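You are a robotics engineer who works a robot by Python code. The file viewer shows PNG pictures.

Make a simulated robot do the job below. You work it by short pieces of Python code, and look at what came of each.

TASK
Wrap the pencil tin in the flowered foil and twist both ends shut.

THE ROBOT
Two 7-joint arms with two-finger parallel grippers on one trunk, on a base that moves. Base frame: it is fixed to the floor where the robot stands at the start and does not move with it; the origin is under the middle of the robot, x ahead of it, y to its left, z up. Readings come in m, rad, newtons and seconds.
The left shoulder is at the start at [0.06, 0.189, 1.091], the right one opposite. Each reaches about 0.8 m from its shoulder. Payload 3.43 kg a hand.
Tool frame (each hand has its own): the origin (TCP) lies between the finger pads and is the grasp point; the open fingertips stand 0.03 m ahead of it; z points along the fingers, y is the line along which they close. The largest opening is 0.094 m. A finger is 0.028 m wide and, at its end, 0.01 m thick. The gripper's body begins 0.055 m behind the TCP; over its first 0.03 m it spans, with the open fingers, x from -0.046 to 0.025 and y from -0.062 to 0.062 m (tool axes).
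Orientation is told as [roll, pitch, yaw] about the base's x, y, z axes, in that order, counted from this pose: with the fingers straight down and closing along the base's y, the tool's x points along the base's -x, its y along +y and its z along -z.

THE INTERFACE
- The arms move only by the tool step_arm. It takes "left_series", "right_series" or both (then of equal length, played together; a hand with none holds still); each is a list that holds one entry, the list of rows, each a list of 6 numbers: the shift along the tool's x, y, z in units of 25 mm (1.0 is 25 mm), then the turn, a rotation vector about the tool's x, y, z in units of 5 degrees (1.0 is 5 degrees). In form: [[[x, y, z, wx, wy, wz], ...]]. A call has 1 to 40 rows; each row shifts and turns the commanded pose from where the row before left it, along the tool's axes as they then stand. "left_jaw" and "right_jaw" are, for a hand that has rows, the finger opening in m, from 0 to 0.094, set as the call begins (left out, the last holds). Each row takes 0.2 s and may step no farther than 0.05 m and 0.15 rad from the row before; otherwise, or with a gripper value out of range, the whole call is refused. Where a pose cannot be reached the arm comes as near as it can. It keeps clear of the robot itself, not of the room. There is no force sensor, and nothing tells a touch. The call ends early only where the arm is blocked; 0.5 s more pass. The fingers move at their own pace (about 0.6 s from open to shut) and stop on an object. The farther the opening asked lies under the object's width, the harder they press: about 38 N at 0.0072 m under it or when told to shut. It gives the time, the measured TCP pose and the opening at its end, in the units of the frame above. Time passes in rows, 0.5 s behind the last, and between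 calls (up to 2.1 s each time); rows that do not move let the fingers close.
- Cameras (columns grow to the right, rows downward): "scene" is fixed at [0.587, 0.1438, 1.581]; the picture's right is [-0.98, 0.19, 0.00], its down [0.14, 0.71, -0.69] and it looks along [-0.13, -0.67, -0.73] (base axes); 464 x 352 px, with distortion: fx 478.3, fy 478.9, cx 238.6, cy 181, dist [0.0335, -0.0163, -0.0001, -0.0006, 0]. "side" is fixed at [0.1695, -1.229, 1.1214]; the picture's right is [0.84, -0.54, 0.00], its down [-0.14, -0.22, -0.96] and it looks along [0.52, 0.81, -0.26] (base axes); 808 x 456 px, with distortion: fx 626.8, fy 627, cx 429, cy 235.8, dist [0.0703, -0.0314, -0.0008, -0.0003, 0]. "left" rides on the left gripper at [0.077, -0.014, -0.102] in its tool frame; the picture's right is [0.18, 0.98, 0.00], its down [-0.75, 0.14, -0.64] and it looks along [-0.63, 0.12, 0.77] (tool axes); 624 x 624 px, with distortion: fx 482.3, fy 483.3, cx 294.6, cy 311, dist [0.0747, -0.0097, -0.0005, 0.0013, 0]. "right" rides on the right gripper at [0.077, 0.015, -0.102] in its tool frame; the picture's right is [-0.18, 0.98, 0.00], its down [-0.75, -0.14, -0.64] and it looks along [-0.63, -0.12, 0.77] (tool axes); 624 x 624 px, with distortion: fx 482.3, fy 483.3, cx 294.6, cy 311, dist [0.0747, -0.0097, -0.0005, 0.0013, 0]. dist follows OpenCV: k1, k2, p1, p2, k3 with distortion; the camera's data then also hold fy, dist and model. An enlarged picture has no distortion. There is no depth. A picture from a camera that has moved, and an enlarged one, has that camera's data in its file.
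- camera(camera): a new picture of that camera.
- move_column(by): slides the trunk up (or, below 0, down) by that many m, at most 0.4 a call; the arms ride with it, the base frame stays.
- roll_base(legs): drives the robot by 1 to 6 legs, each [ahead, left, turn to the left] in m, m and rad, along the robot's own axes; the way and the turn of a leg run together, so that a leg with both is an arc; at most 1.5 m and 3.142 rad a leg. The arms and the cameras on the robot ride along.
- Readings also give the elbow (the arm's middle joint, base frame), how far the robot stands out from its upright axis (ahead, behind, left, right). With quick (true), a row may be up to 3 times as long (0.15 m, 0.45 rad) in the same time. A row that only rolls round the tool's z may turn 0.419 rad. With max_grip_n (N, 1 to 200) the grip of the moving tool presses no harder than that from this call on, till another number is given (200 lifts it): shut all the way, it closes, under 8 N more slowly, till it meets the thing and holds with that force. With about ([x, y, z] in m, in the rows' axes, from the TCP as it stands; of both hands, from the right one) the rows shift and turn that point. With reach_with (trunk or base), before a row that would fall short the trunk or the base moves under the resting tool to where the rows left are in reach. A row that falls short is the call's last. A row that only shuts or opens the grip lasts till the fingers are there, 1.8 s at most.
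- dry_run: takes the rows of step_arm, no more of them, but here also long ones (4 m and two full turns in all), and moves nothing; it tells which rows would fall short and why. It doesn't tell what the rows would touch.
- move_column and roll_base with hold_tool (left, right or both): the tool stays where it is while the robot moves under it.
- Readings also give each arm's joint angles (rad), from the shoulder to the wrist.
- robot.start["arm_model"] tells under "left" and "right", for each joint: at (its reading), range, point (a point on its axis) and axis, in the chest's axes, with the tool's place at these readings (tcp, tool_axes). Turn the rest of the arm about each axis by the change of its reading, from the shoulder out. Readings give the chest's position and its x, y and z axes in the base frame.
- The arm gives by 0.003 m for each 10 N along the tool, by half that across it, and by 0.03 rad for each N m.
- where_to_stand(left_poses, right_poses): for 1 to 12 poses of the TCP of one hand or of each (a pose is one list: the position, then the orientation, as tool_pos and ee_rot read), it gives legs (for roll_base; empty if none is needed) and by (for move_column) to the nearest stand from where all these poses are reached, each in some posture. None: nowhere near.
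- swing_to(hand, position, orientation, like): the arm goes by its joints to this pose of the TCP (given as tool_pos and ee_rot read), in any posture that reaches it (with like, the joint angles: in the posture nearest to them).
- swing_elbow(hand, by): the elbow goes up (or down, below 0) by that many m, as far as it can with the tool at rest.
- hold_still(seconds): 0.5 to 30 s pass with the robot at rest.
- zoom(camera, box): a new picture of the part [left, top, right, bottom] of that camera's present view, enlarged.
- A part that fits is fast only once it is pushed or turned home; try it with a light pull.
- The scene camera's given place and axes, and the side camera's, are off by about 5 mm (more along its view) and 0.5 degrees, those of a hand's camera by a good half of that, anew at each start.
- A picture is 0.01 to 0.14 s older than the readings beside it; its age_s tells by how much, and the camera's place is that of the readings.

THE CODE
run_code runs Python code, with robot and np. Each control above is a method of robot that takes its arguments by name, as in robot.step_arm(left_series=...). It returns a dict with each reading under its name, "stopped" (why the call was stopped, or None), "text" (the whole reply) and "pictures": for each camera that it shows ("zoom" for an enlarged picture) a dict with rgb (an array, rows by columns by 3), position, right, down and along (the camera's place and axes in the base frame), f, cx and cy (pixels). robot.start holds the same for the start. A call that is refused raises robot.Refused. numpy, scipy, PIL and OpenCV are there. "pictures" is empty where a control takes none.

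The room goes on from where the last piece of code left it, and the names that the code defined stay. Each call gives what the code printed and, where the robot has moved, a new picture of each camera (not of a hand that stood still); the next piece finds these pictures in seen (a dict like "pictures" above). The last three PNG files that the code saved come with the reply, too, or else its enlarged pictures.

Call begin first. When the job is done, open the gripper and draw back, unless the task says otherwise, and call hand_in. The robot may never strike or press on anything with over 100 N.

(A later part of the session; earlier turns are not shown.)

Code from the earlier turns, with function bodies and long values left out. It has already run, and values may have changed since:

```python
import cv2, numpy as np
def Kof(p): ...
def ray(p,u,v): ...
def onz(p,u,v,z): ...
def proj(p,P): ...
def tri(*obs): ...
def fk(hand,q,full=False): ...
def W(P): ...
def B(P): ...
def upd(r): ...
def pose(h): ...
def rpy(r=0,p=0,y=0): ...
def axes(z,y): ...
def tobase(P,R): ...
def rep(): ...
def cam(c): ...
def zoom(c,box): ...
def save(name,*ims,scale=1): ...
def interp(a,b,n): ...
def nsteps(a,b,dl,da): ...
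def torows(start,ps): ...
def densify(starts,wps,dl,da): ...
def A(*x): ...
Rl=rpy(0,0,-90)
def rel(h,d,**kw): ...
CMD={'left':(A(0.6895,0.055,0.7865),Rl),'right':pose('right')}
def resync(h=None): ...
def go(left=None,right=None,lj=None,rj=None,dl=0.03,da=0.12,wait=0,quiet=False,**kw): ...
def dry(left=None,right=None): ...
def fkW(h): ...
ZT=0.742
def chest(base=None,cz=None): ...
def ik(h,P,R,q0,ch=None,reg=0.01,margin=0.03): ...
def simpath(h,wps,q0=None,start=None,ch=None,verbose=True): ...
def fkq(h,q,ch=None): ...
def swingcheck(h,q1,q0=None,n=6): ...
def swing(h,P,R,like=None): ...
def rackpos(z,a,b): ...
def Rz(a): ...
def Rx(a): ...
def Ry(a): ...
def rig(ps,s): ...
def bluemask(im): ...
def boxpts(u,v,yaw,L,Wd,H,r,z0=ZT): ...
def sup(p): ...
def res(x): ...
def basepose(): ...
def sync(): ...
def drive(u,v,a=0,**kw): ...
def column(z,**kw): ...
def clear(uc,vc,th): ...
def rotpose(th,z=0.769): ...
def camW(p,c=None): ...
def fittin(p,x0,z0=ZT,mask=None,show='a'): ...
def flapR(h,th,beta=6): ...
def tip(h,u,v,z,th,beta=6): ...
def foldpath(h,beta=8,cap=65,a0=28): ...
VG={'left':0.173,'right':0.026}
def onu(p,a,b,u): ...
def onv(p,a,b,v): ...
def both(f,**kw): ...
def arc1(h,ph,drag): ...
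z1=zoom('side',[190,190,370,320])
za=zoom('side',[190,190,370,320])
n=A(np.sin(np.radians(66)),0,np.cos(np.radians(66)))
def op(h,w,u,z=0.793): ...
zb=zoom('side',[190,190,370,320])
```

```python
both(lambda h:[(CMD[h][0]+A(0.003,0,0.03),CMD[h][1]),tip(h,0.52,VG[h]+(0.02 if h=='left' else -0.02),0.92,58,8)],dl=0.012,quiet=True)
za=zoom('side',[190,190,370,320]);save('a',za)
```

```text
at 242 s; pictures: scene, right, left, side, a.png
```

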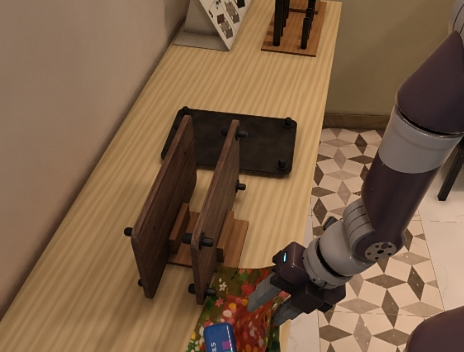

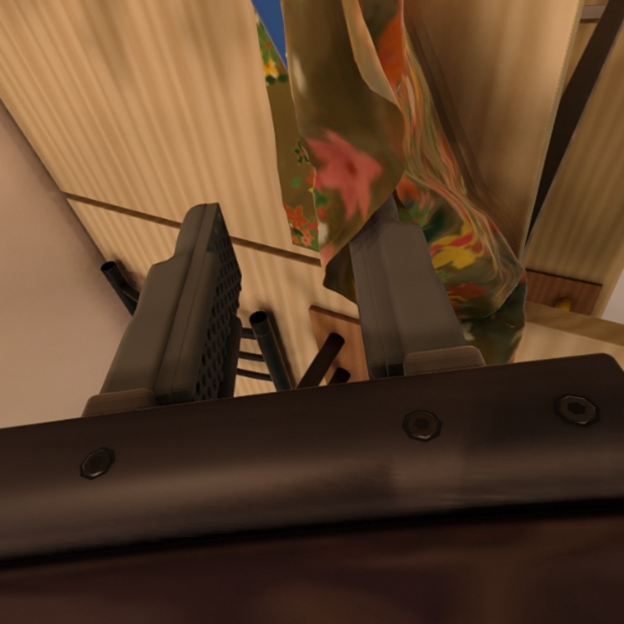

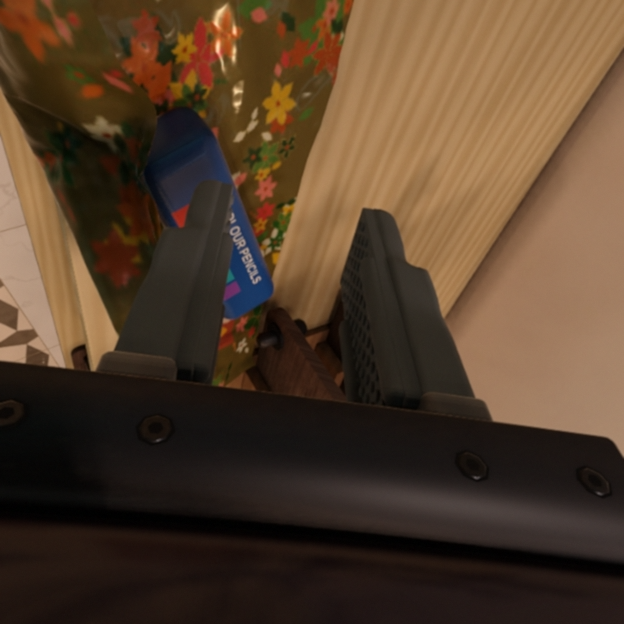

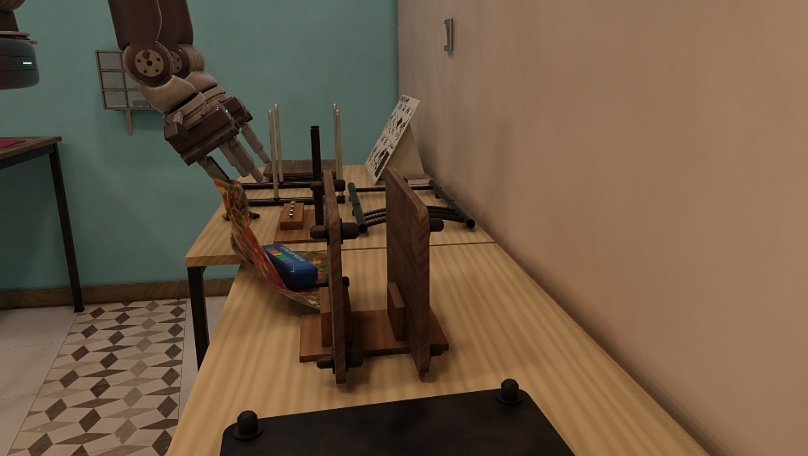

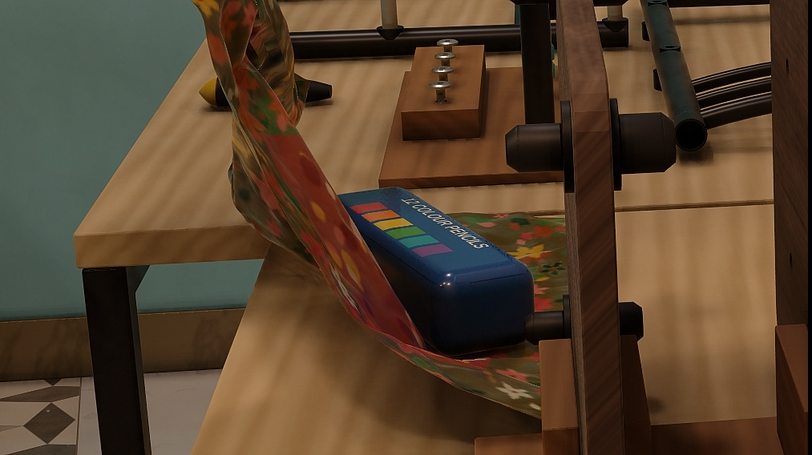

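```python
za=zoom('side',[170,130,300,230]);zb=zoom('right',[260,120,480,340]);zc=zoom('scene',[180,240,330,352]);save('a',za);save('b',zb,zc);rep()
```

```text
left P [0.505  0.1982 0.9439] z [ 0.518 -0.143 -0.843] y [ 0.852 -0.002  0.524] w 0.0377 q [-0.19  0.7   0.63  1.69 -0.09 -0.45 -1.33]
right P [0.5061 0.0023 0.9432] z [ 0.524  0.141 -0.84 ] y [-0.849  0.    -0.529] w 0.0379 q [-0.19  0.74  0.56  1.73 -0.09 -0.47 -1.33]
base W [0.0073 0.0977] -0.003 chest z 1.2571 out [0.538, 0.259, 0.266, 0.266] stopped None t 241.8
at 242 s; pictures: a.png, b.png
```

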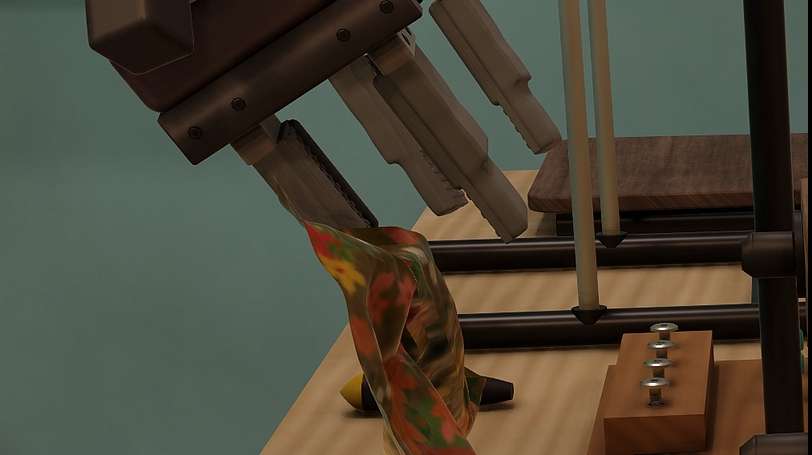

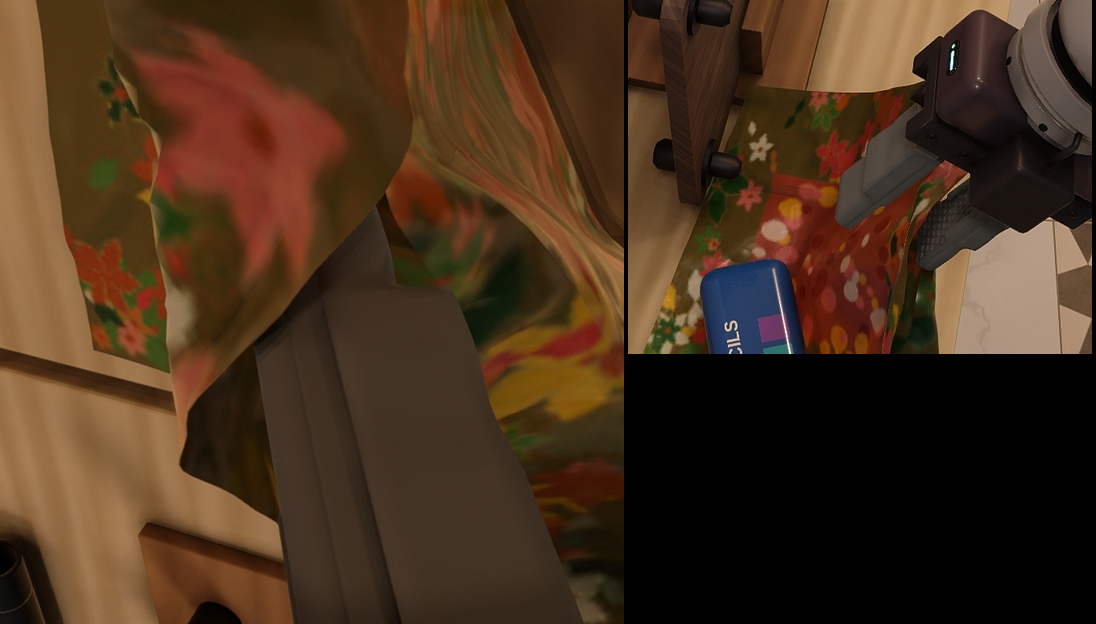

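```python
Rv=axes(A(0.25,-0.62,-0.74),A(1,0,0.3))
wp=[(A(0.51,0.17,0.97),Rv)]
d=dry(left=wp)
go(left=wp,lj=0.094)
pl=camW(seen['left']);pl=cam('left')
P,R=pose('right');tp=P+R@A(0,0.024,0.03);print(tp,proj(pl,tp))
a,b=proj(pl,tp)[0];za=zoom('left',[a-110,b-110,a+110,b+110]);save('a',za)
```

```text
every row is in reach
left at [0.5113 0.1684 0.9686] err [ 1.3 -1.6 -1.4] ang [0.2 0.1 0.1] w 0.094 q [ 0.02  0.96  0.22  1.72 -1.48 -0.68 -0.11]
[0.5011 0.0069 0.9053] [[214.0523 254.4209]]
at 243 s; pictures: scene, left, side, a.png
```

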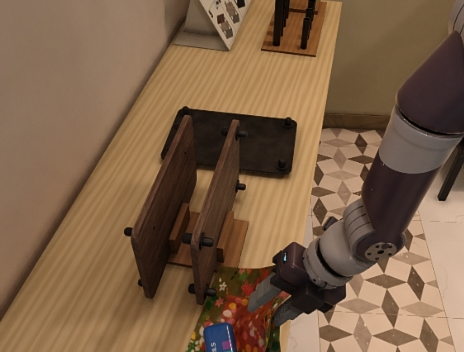

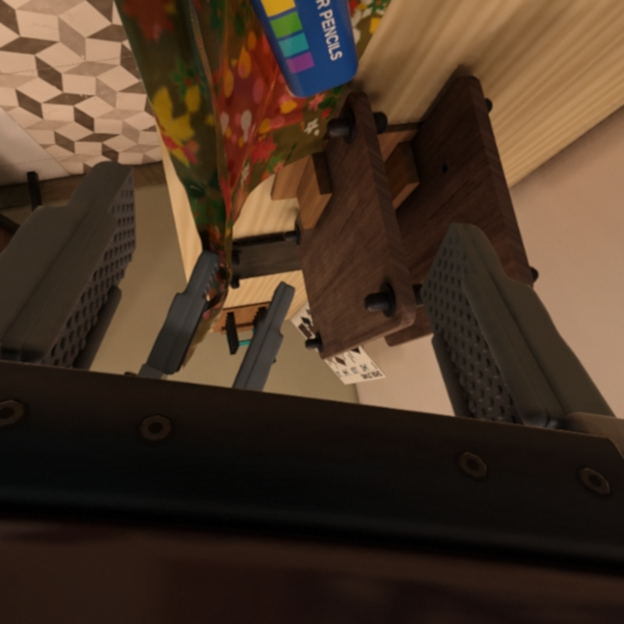

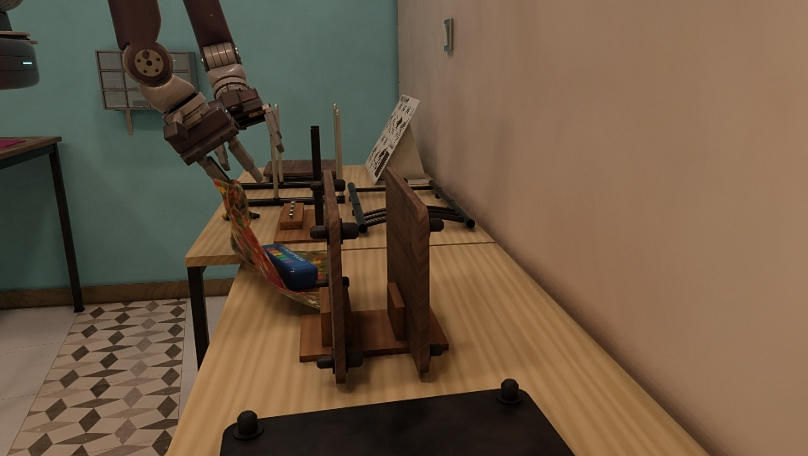

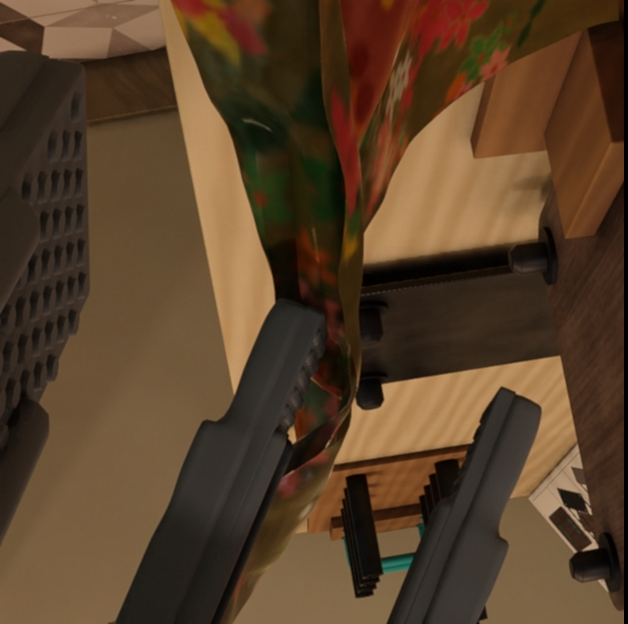

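```python
P,R=CMD['right'];tp=P+R@A(0.01,0.024,0.03)
Rn=axes(A(0.3,0.68,-0.67),A(-1,0,-0.4))
wp=[(tp-Rk@A(0.01,0.024,0.03),Rk) for _,Rk in interp((P,R),(P,Rn),6)]
d=dry(right=wp)
if 'every row' in d['text']: go(right=wp)
pl=cam('left');a,b=proj(pl,tp)[0];za=zoom('left',[a-110,b-110,a+110,b+110]);zb=zoom('side',[170,130,370,320]);save('a',za,zb)
```

```text
every row is in reach
right at [ 0.5113 -0.017   0.9419] err [0.4 0.4 0. ] ang [ 0.2  0.  -0.2] w 0.0379 q [ 0.18  1.06  0.27  1.64 -1.49 -0.81 -0.32]
at 246 s; pictures: scene, right, side, a.png
```

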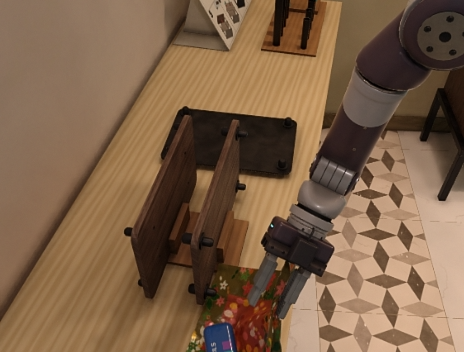

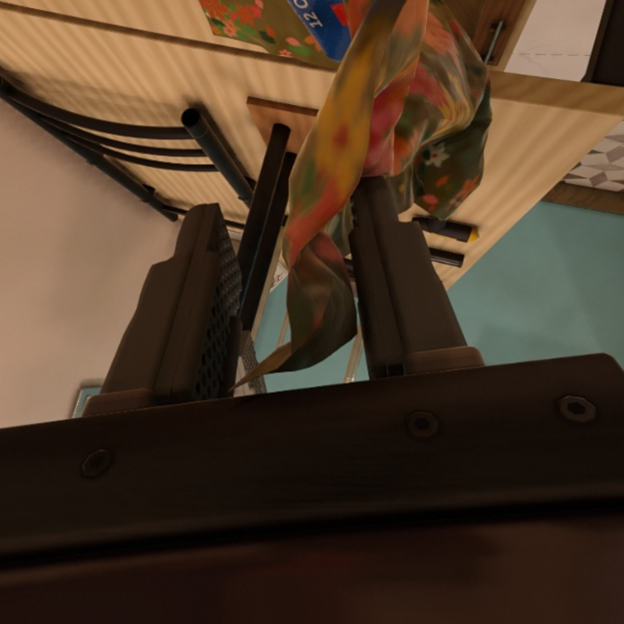

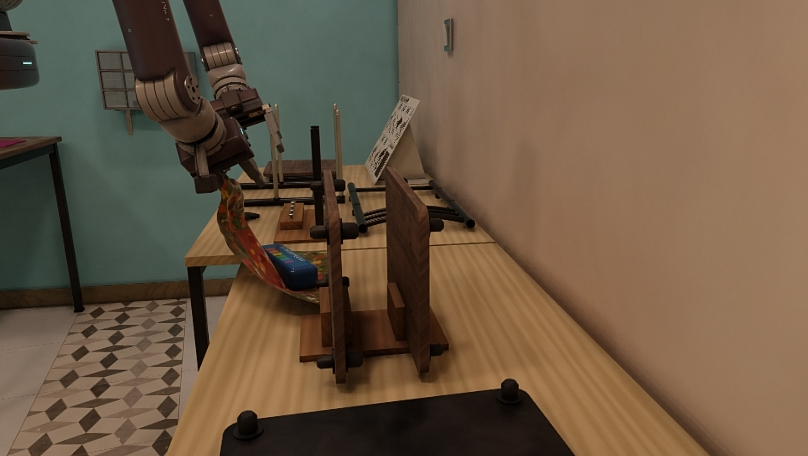

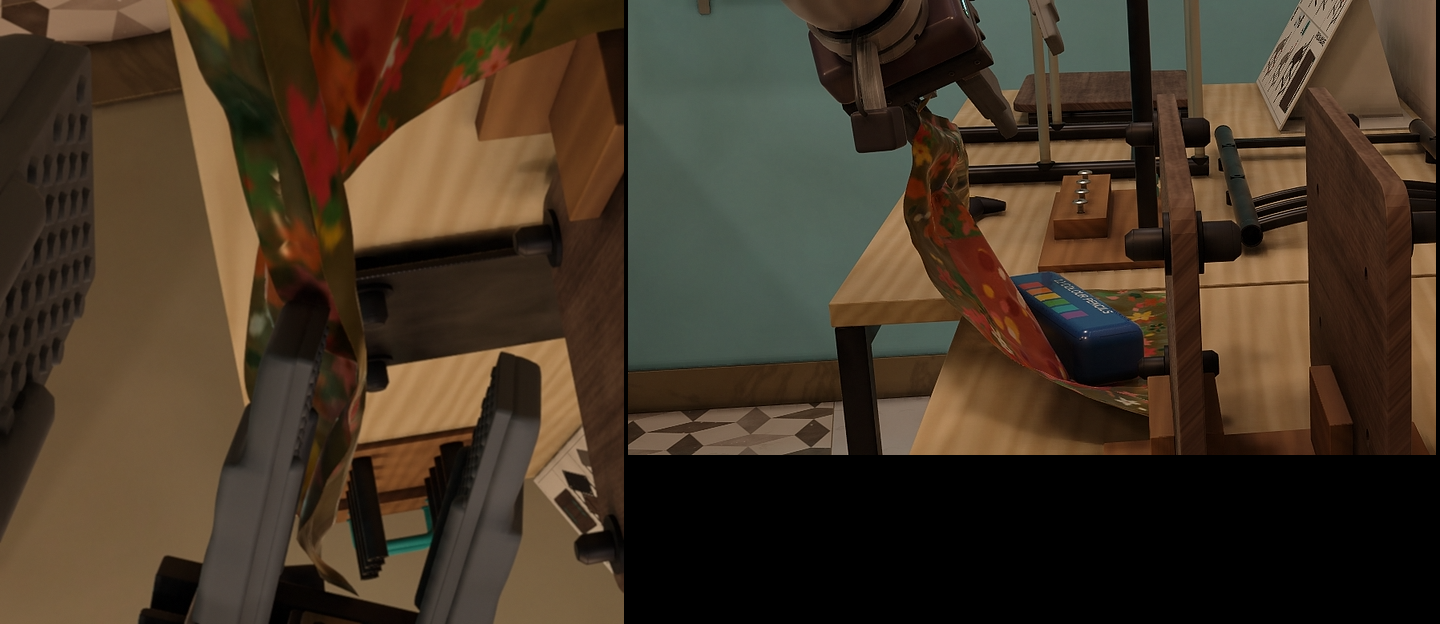

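```python
tp_l=(A(0.50,0.16,1.06),rpy(0,0,-60))
q1,e=ik('left',*tp_l,[-0.3,0.4,0.4,1.8,0,0.5,-0.8]);print(q1.round(2),e);swingcheck('left',q1,n=5)
def rtip(u,v,z,R): return (A(u,v,z)-R@A(0.01,0.024,0.03),R)
wp=[rtip(0.50,0.0,0.905,flapR('right',55,12)),rtip(0.46,0.0,0.875,flapR('right',50,10)),rtip(0.425,0.0,0.83,flapR('right',42,8)),rtip(0.40,0.0,0.78,flapR('right',34,8)),rtip(0.39,0.0,0.745,flapR('right',30,8))]
d=dry(right=wp)
```

```text
[-0.3   0.65  0.3   1.49 -0.    0.7  -0.75] 7.83078747247421e-05
  tip [0.52  0.152 0.948] cam [0.506 0.311 0.985] wrist [0.461 0.298 1.122] elbow [0.363 0.296 1.377]
  tip [0.576 0.183 0.955] cam [0.527 0.324 1.022] wrist [0.477 0.273 1.148] elbow [0.356 0.278 1.392]
  tip [0.598 0.211 0.971] cam [0.525 0.327 1.061] wrist [0.488 0.246 1.175] elbow [0.346 0.262 1.407]
  tip [0.588 0.222 0.988] cam [0.507 0.314 1.096] wrist [0.496 0.218 1.204] elbow [0.335 0.246 1.422]
  tip [0.552 0.206 1.005] cam [0.48  0.286 1.128] wrist [0.5   0.189 1.234] elbow [0.322 0.232 1.436]
  tip [0.5  0.16 1.03] cam [0.45  0.247 1.16 ] wrist [0.5   0.16  1.265] elbow [0.307 0.219 1.449]
every row is in reach
at 247 s; pictures: scene, side
```

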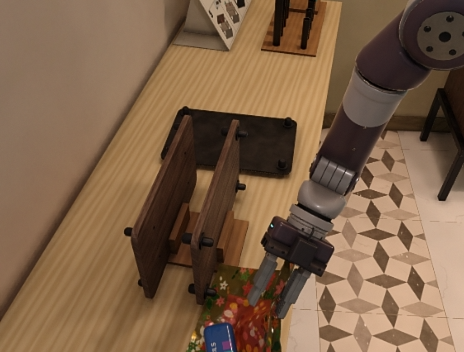

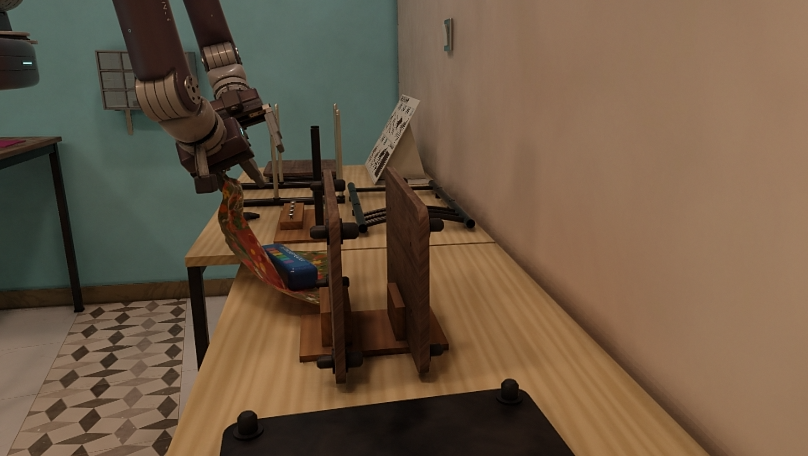

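```python
go(left=(A(0.50,0.17,1.05),CMD['left'][1]),quiet=True)
tp_l=(A(0.50,0.16,1.09),rpy(0,0,-60));q1,e=ik('left',*tp_l,q1)
swing('left',*tp_l,like=q1)
go(right=wp[:3],dl=0.012)
zb=zoom('side',[150,170,350,320]);save('a',zb)
```

```text
left swung; err [-0.4 -0.6 -0.7] 0.3 q [-0.3   0.68  0.01  1.66  0.    0.78 -0.75] None
right at [0.4192 0.0066 0.8666] err [ 1.3  0.8 -2. ] ang [0.2 0.3 0.2] w 0.0379 q [-0.33  0.89  0.9   1.71  0.11 -1.2  -1.39]
at 254 s; pictures: scene, right, left, side, a.png
```

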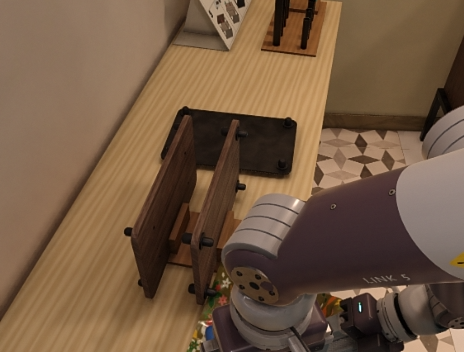

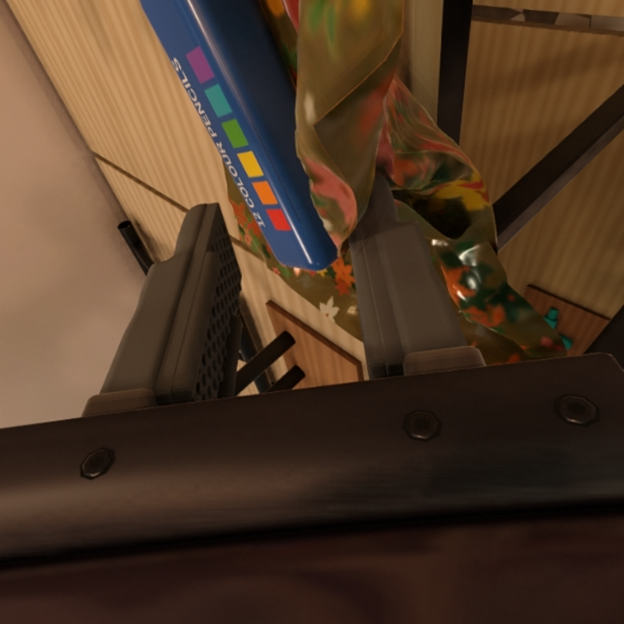

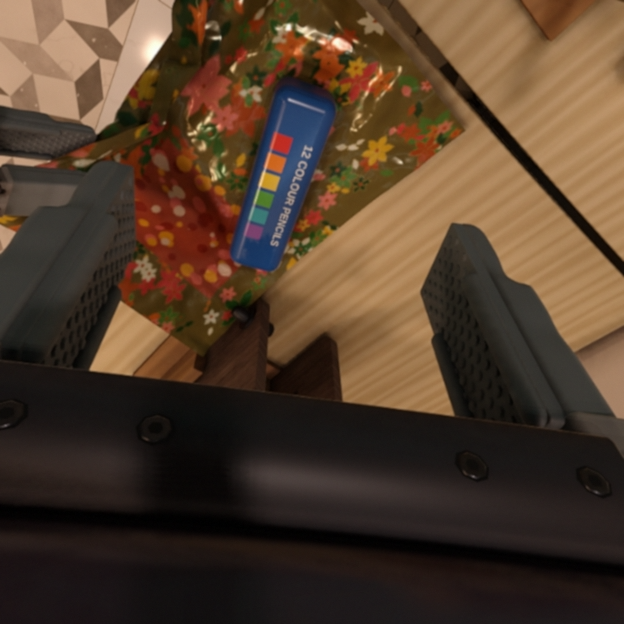

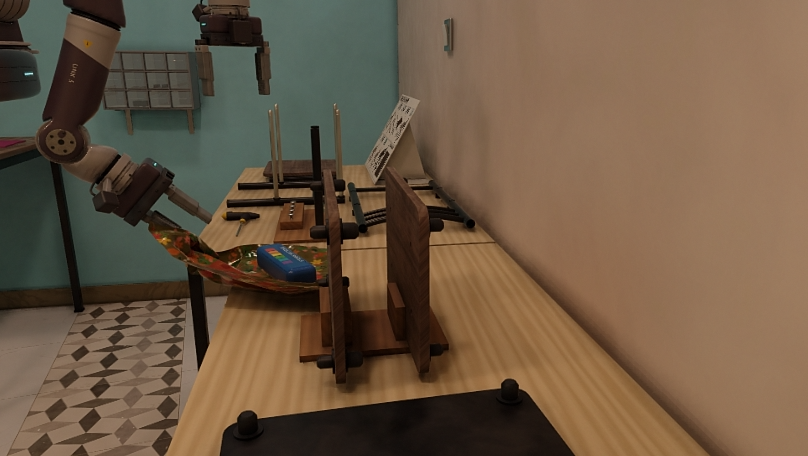

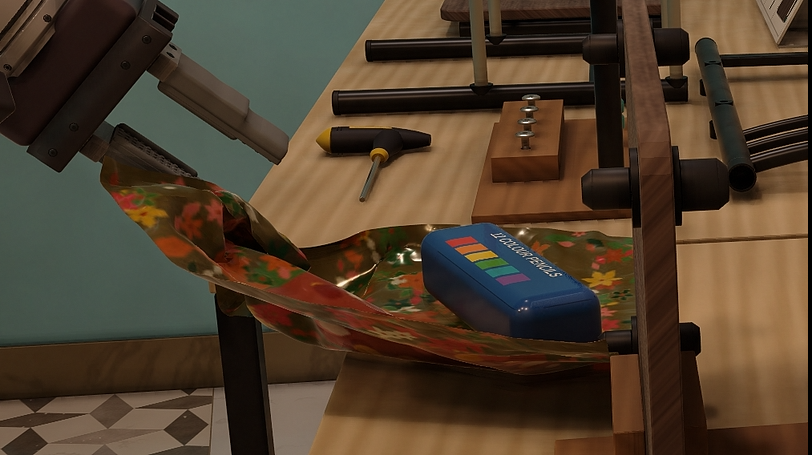

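```python
wp2=[rtip(0.40,0.005,0.785,flapR('right',34,8)),rtip(0.385,0.01,0.75,flapR('right',28,8))]
go(right=wp2,dl=0.012)
lw=[(A(0.50,0.08,0.98),Rl),(A(0.495,0.03,0.85),Rl)]
d=dry(left=lw+[(A(0.49,0.02,0.77),Rl)])
if 'every row' in d['text']: go(left=lw,lj=0.0)
zb=zoom('side',[130,200,330,340]);save('a',zb)
```

```text
right at [0.3681 0.0163 0.7859] err [-0.7  0.6  0.1] ang [ 0.2 -0.  -0. ] w 0.0379 q [-0.57  1.37  0.99  1.29  0.36 -1.57 -1.3 ]
left hand would fall short: row 3 (row 3: the arm would meet the other arm; short by 0.02 m and 0.0 rad; the last pose is in reach with the trunk moved by -0.05 m; with reach_with the robot looks for a place from which the rows are in reach)
at 257 s; pictures: scene, right, side, a.png
```

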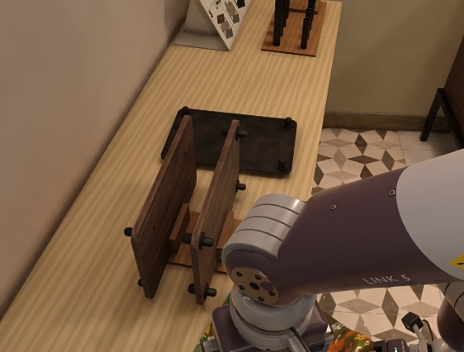

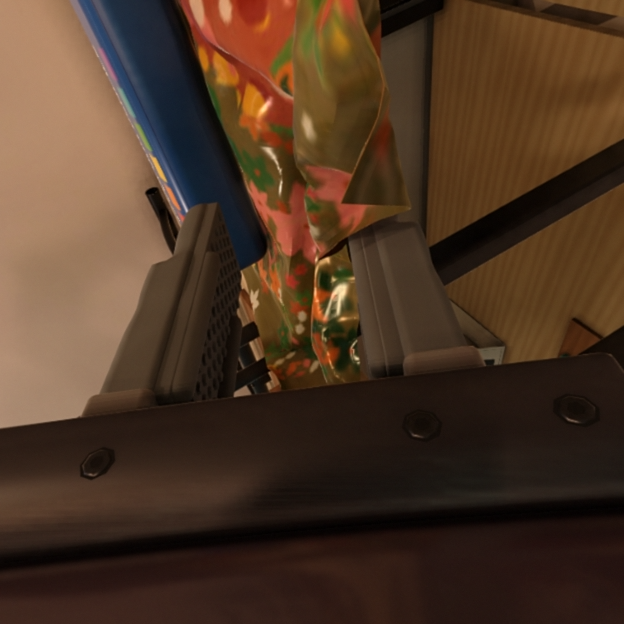

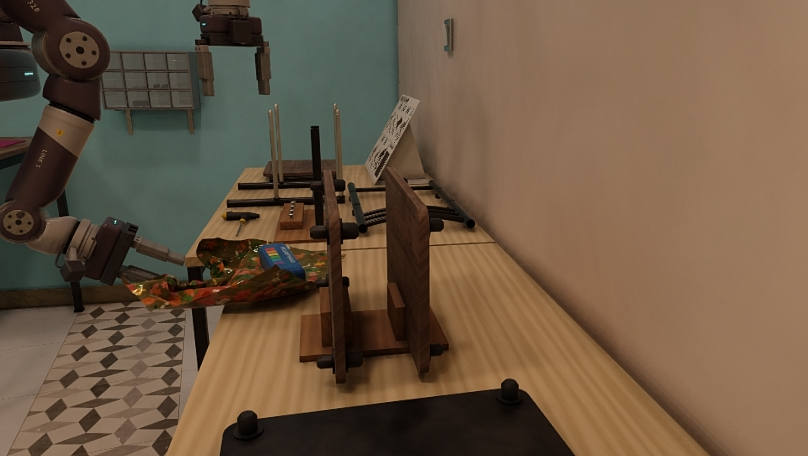

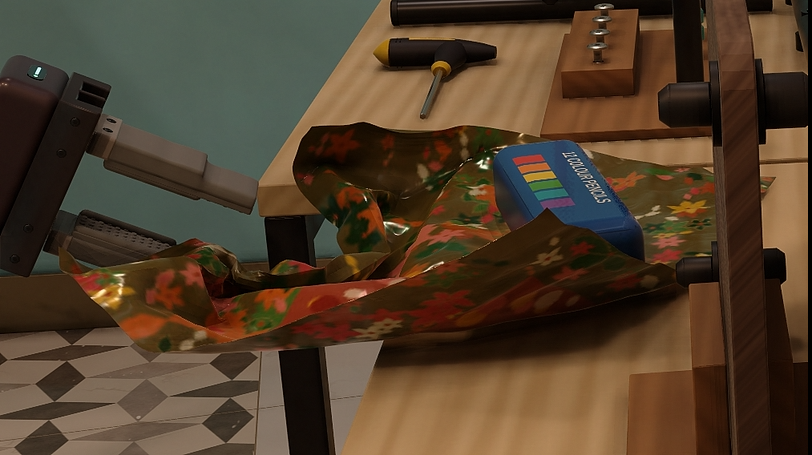

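```python
d=dry(left=[(A(0.50,0.08,0.98),Rl),(A(0.495,0.05,0.85),Rl),(A(0.495,0.045,0.77),Rl)])
go(left=[(A(0.49,0.06,0.96),Rl)],lj=0.0)
pl=cam('left');save('a',pl)
```

```text
every row is in reach
left at [0.4911 0.0578 0.9604] err [ 1.1 -2.2  0.4] ang [ 0.2 -0.  -0.1] w 0.0439 q [-0.5   1.02  0.07  1.43 -0.    0.62 -1.06]
at 259 s; pictures: scene, left, side, a.png
```

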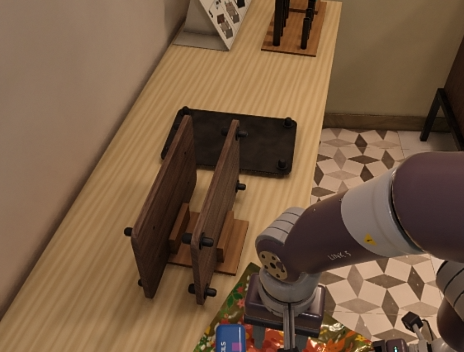

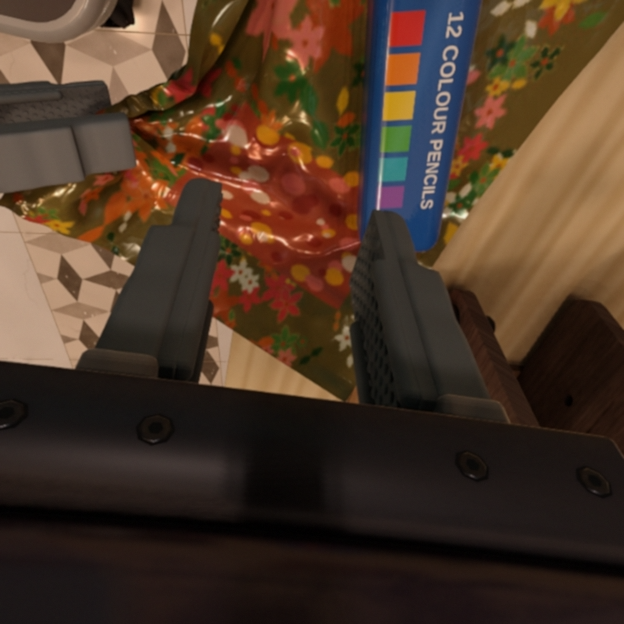

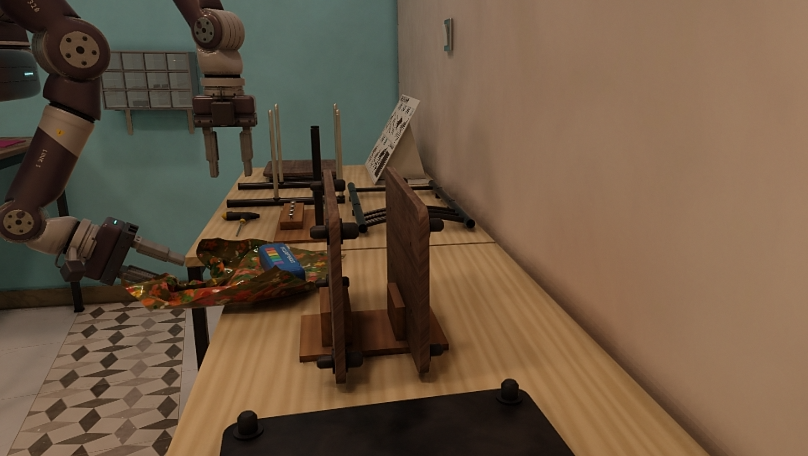

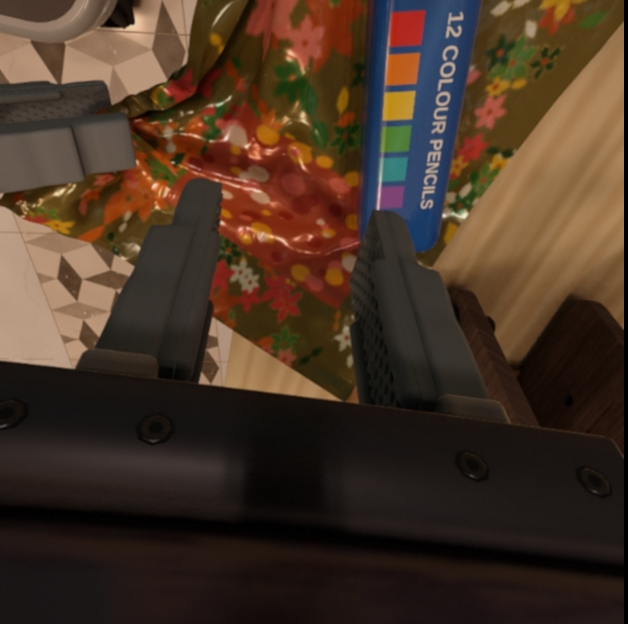

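```python
go(left=[(A(0.492,0.04,0.80),Rl)],lj=0.0,dl=0.025)
go(left=[(A(0.492,0.04,0.7685),Rl)],dl=0.006);print(fkW('left')[0])
ims=[cam('left')]
P,R=CMD['right']
for s in(0.01,0.02):
    go(right=(P+A(-s,-0.25*s,0),R),dl=0.004);ims.append(cam('right'))
zb=zoom('side',[100,220,300,340]);save('a',*ims,scale=0.8);save('b',zb)
```

```text
left at [0.491  0.0396 0.7998] err [-1.  -0.4 -0.2] ang [ 0.   0.3 -0.1] w 0.0 q [-0.53  1.5   0.07  1.02  0.    0.56 -1.04]
left at [0.492  0.0404 0.7708] err [0.  0.4 2.3] ang [ 0.   0.2 -0.1] w 0.0 q [-0.53  1.61  0.05  0.92  0.    0.57 -1.04]
[0.4909 0.0421 0.7719]
right at [0.361  0.0141 0.7856] err [ 2.2  0.9 -0.2] ang [ 0.2 -0.  -0. ] w 0.0375 q [-0.59  1.38  1.    1.3   0.38 -1.58 -1.28]
right at [0.353  0.013  0.7856] err [ 4.2  2.3 -0.2] ang [ 0.3 -0.5  0.2] w 0.0372 q [-0.62  1.39  1.02  1.29  0.4  -1.61 -1.26]
at 267 s; pictures: scene, right, left, side, a.png, b.png
```

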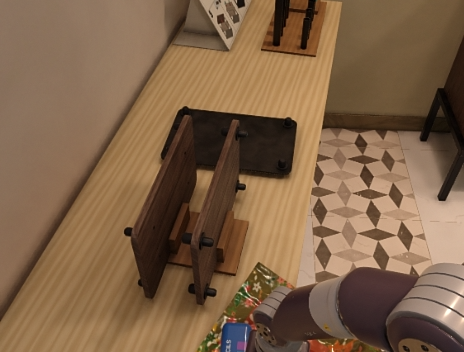

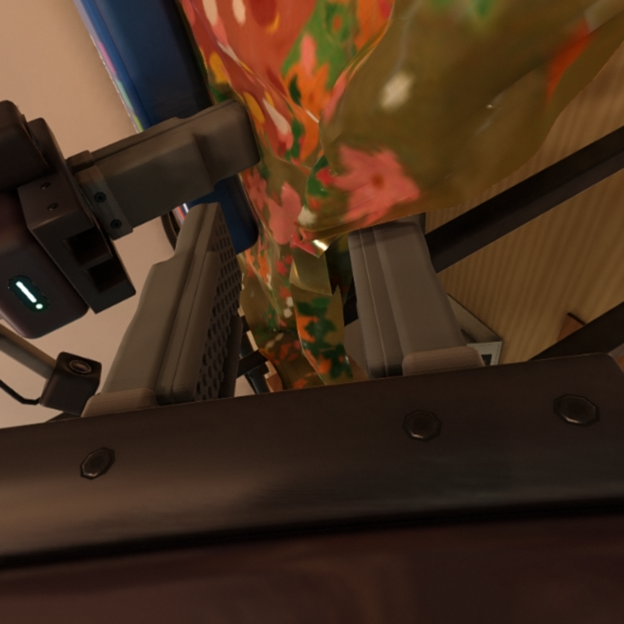

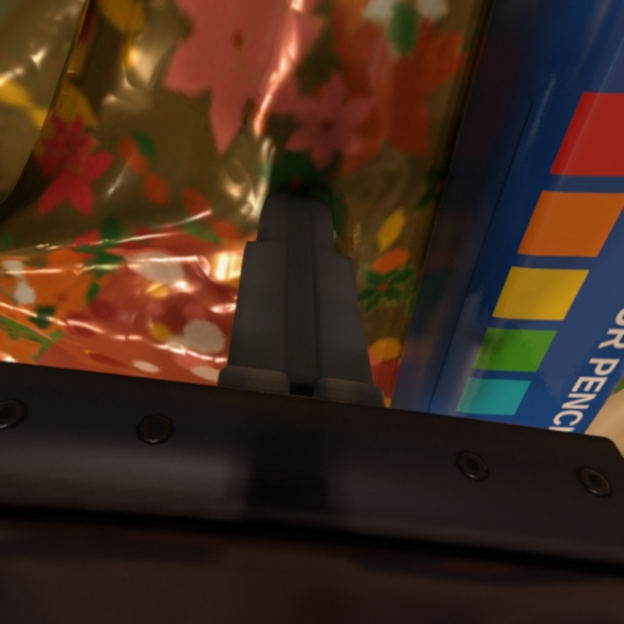

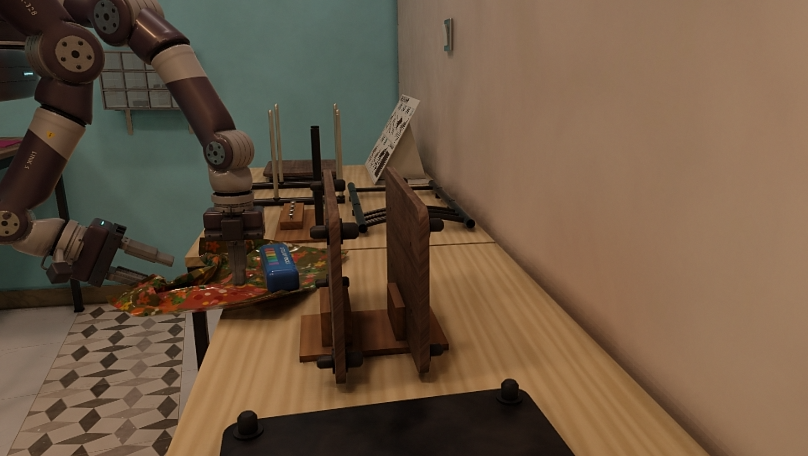

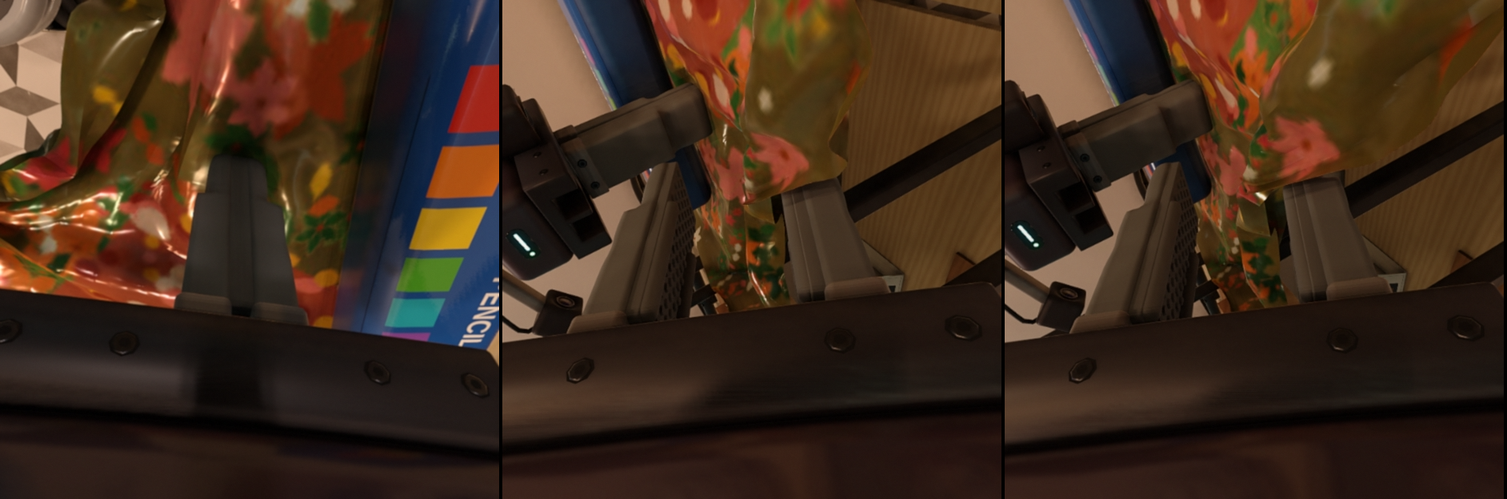

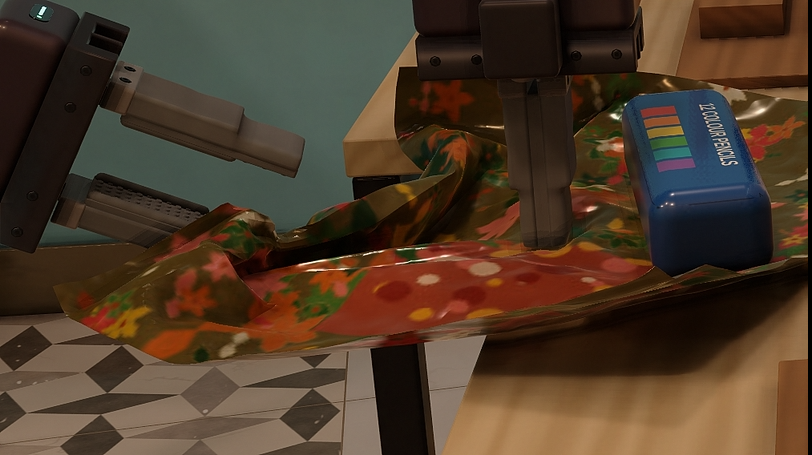

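```python
go(right=(P+A(-0.004,0,0),R),dl=0.005)
go(left=[(A(0.492,0.04,0.785),Rl)],dl=0.005);i1=cam('left')
za=zoom('right',[270,120,470,320]);zb=zoom('side',[100,255,230,330]);save('a',i1,za);save('b',zb)
```

```text
right at [0.3659 0.0163 0.7851] err [ 1.   0.5 -0.7] ang [0.1 0.  0.1] w 0.0374 q [-0.58  1.37  0.99  1.29  0.37 -1.57 -1.29]
left at [0.4923 0.039  0.7848] err [ 0.3 -1.  -0.2] ang [ 0.1  0.2 -0.2] w 0.0 q [-0.53  1.55  0.06  0.96  0.    0.56 -1.04]
at 269 s; pictures: scene, right, left, side, a.png, b.png
```

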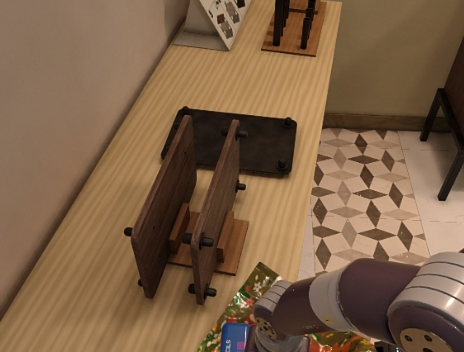

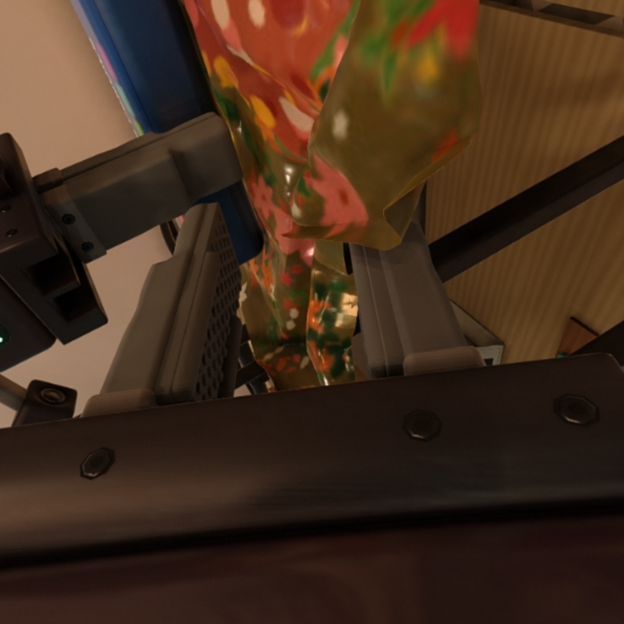

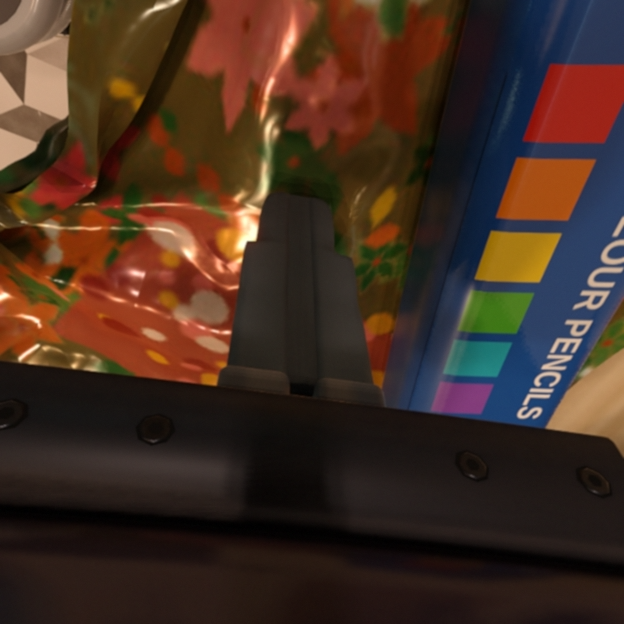

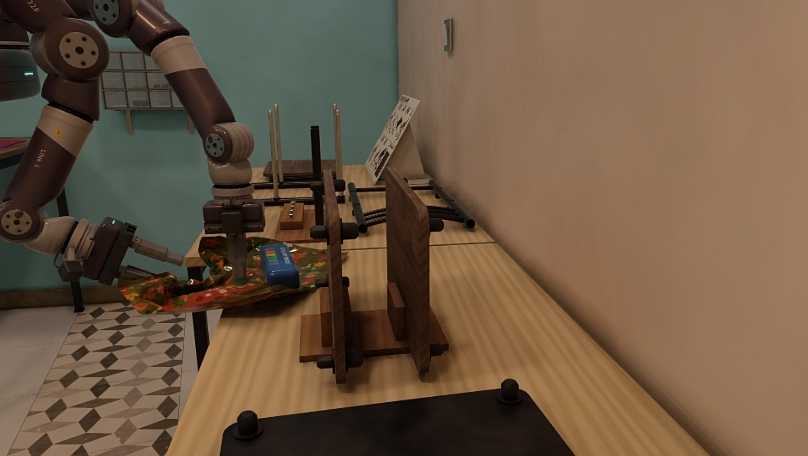

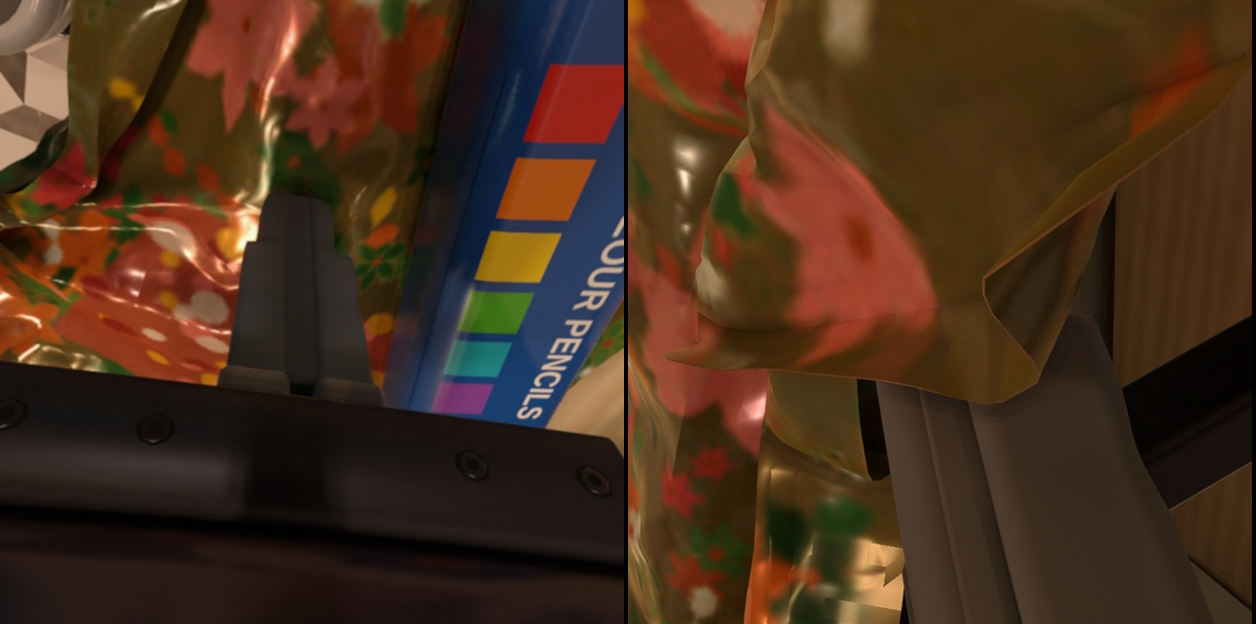

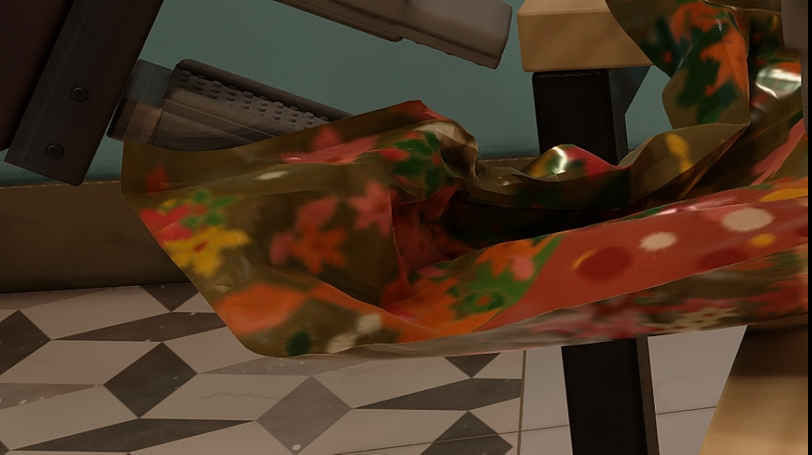

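```python
Rv=axes(A(0.0,-0.42,-0.9),A(1,0,0))
wp=[(A(0.49,0.07,0.86),Rl),(A(0.43,0.125,0.855),Rv)]
d=dry(left=wp)
if 'every row' in d['text']:
    go(left=wp,lj=0.094)
    P,R=pose('right');tp=P+R@A(0,0.024,0.03)
    pl=cam('left');a,b=proj(pl,tp)[0];print(a,b);za=zoom('left',[a-65,b-65,a+65,b+65]);save('a',za)
```

```text
every row is in reach
left at [0.4302 0.127  0.855 ] err [0.2 2.  0. ] ang [-0.2  0.1  0.2] w 0.0938 q [-0.21  0.88  0.74  1.32  1.35  0.44 -2.67]
186.32579794839148 192.88912574116776
at 271 s; pictures: scene, left, side, a.png
```

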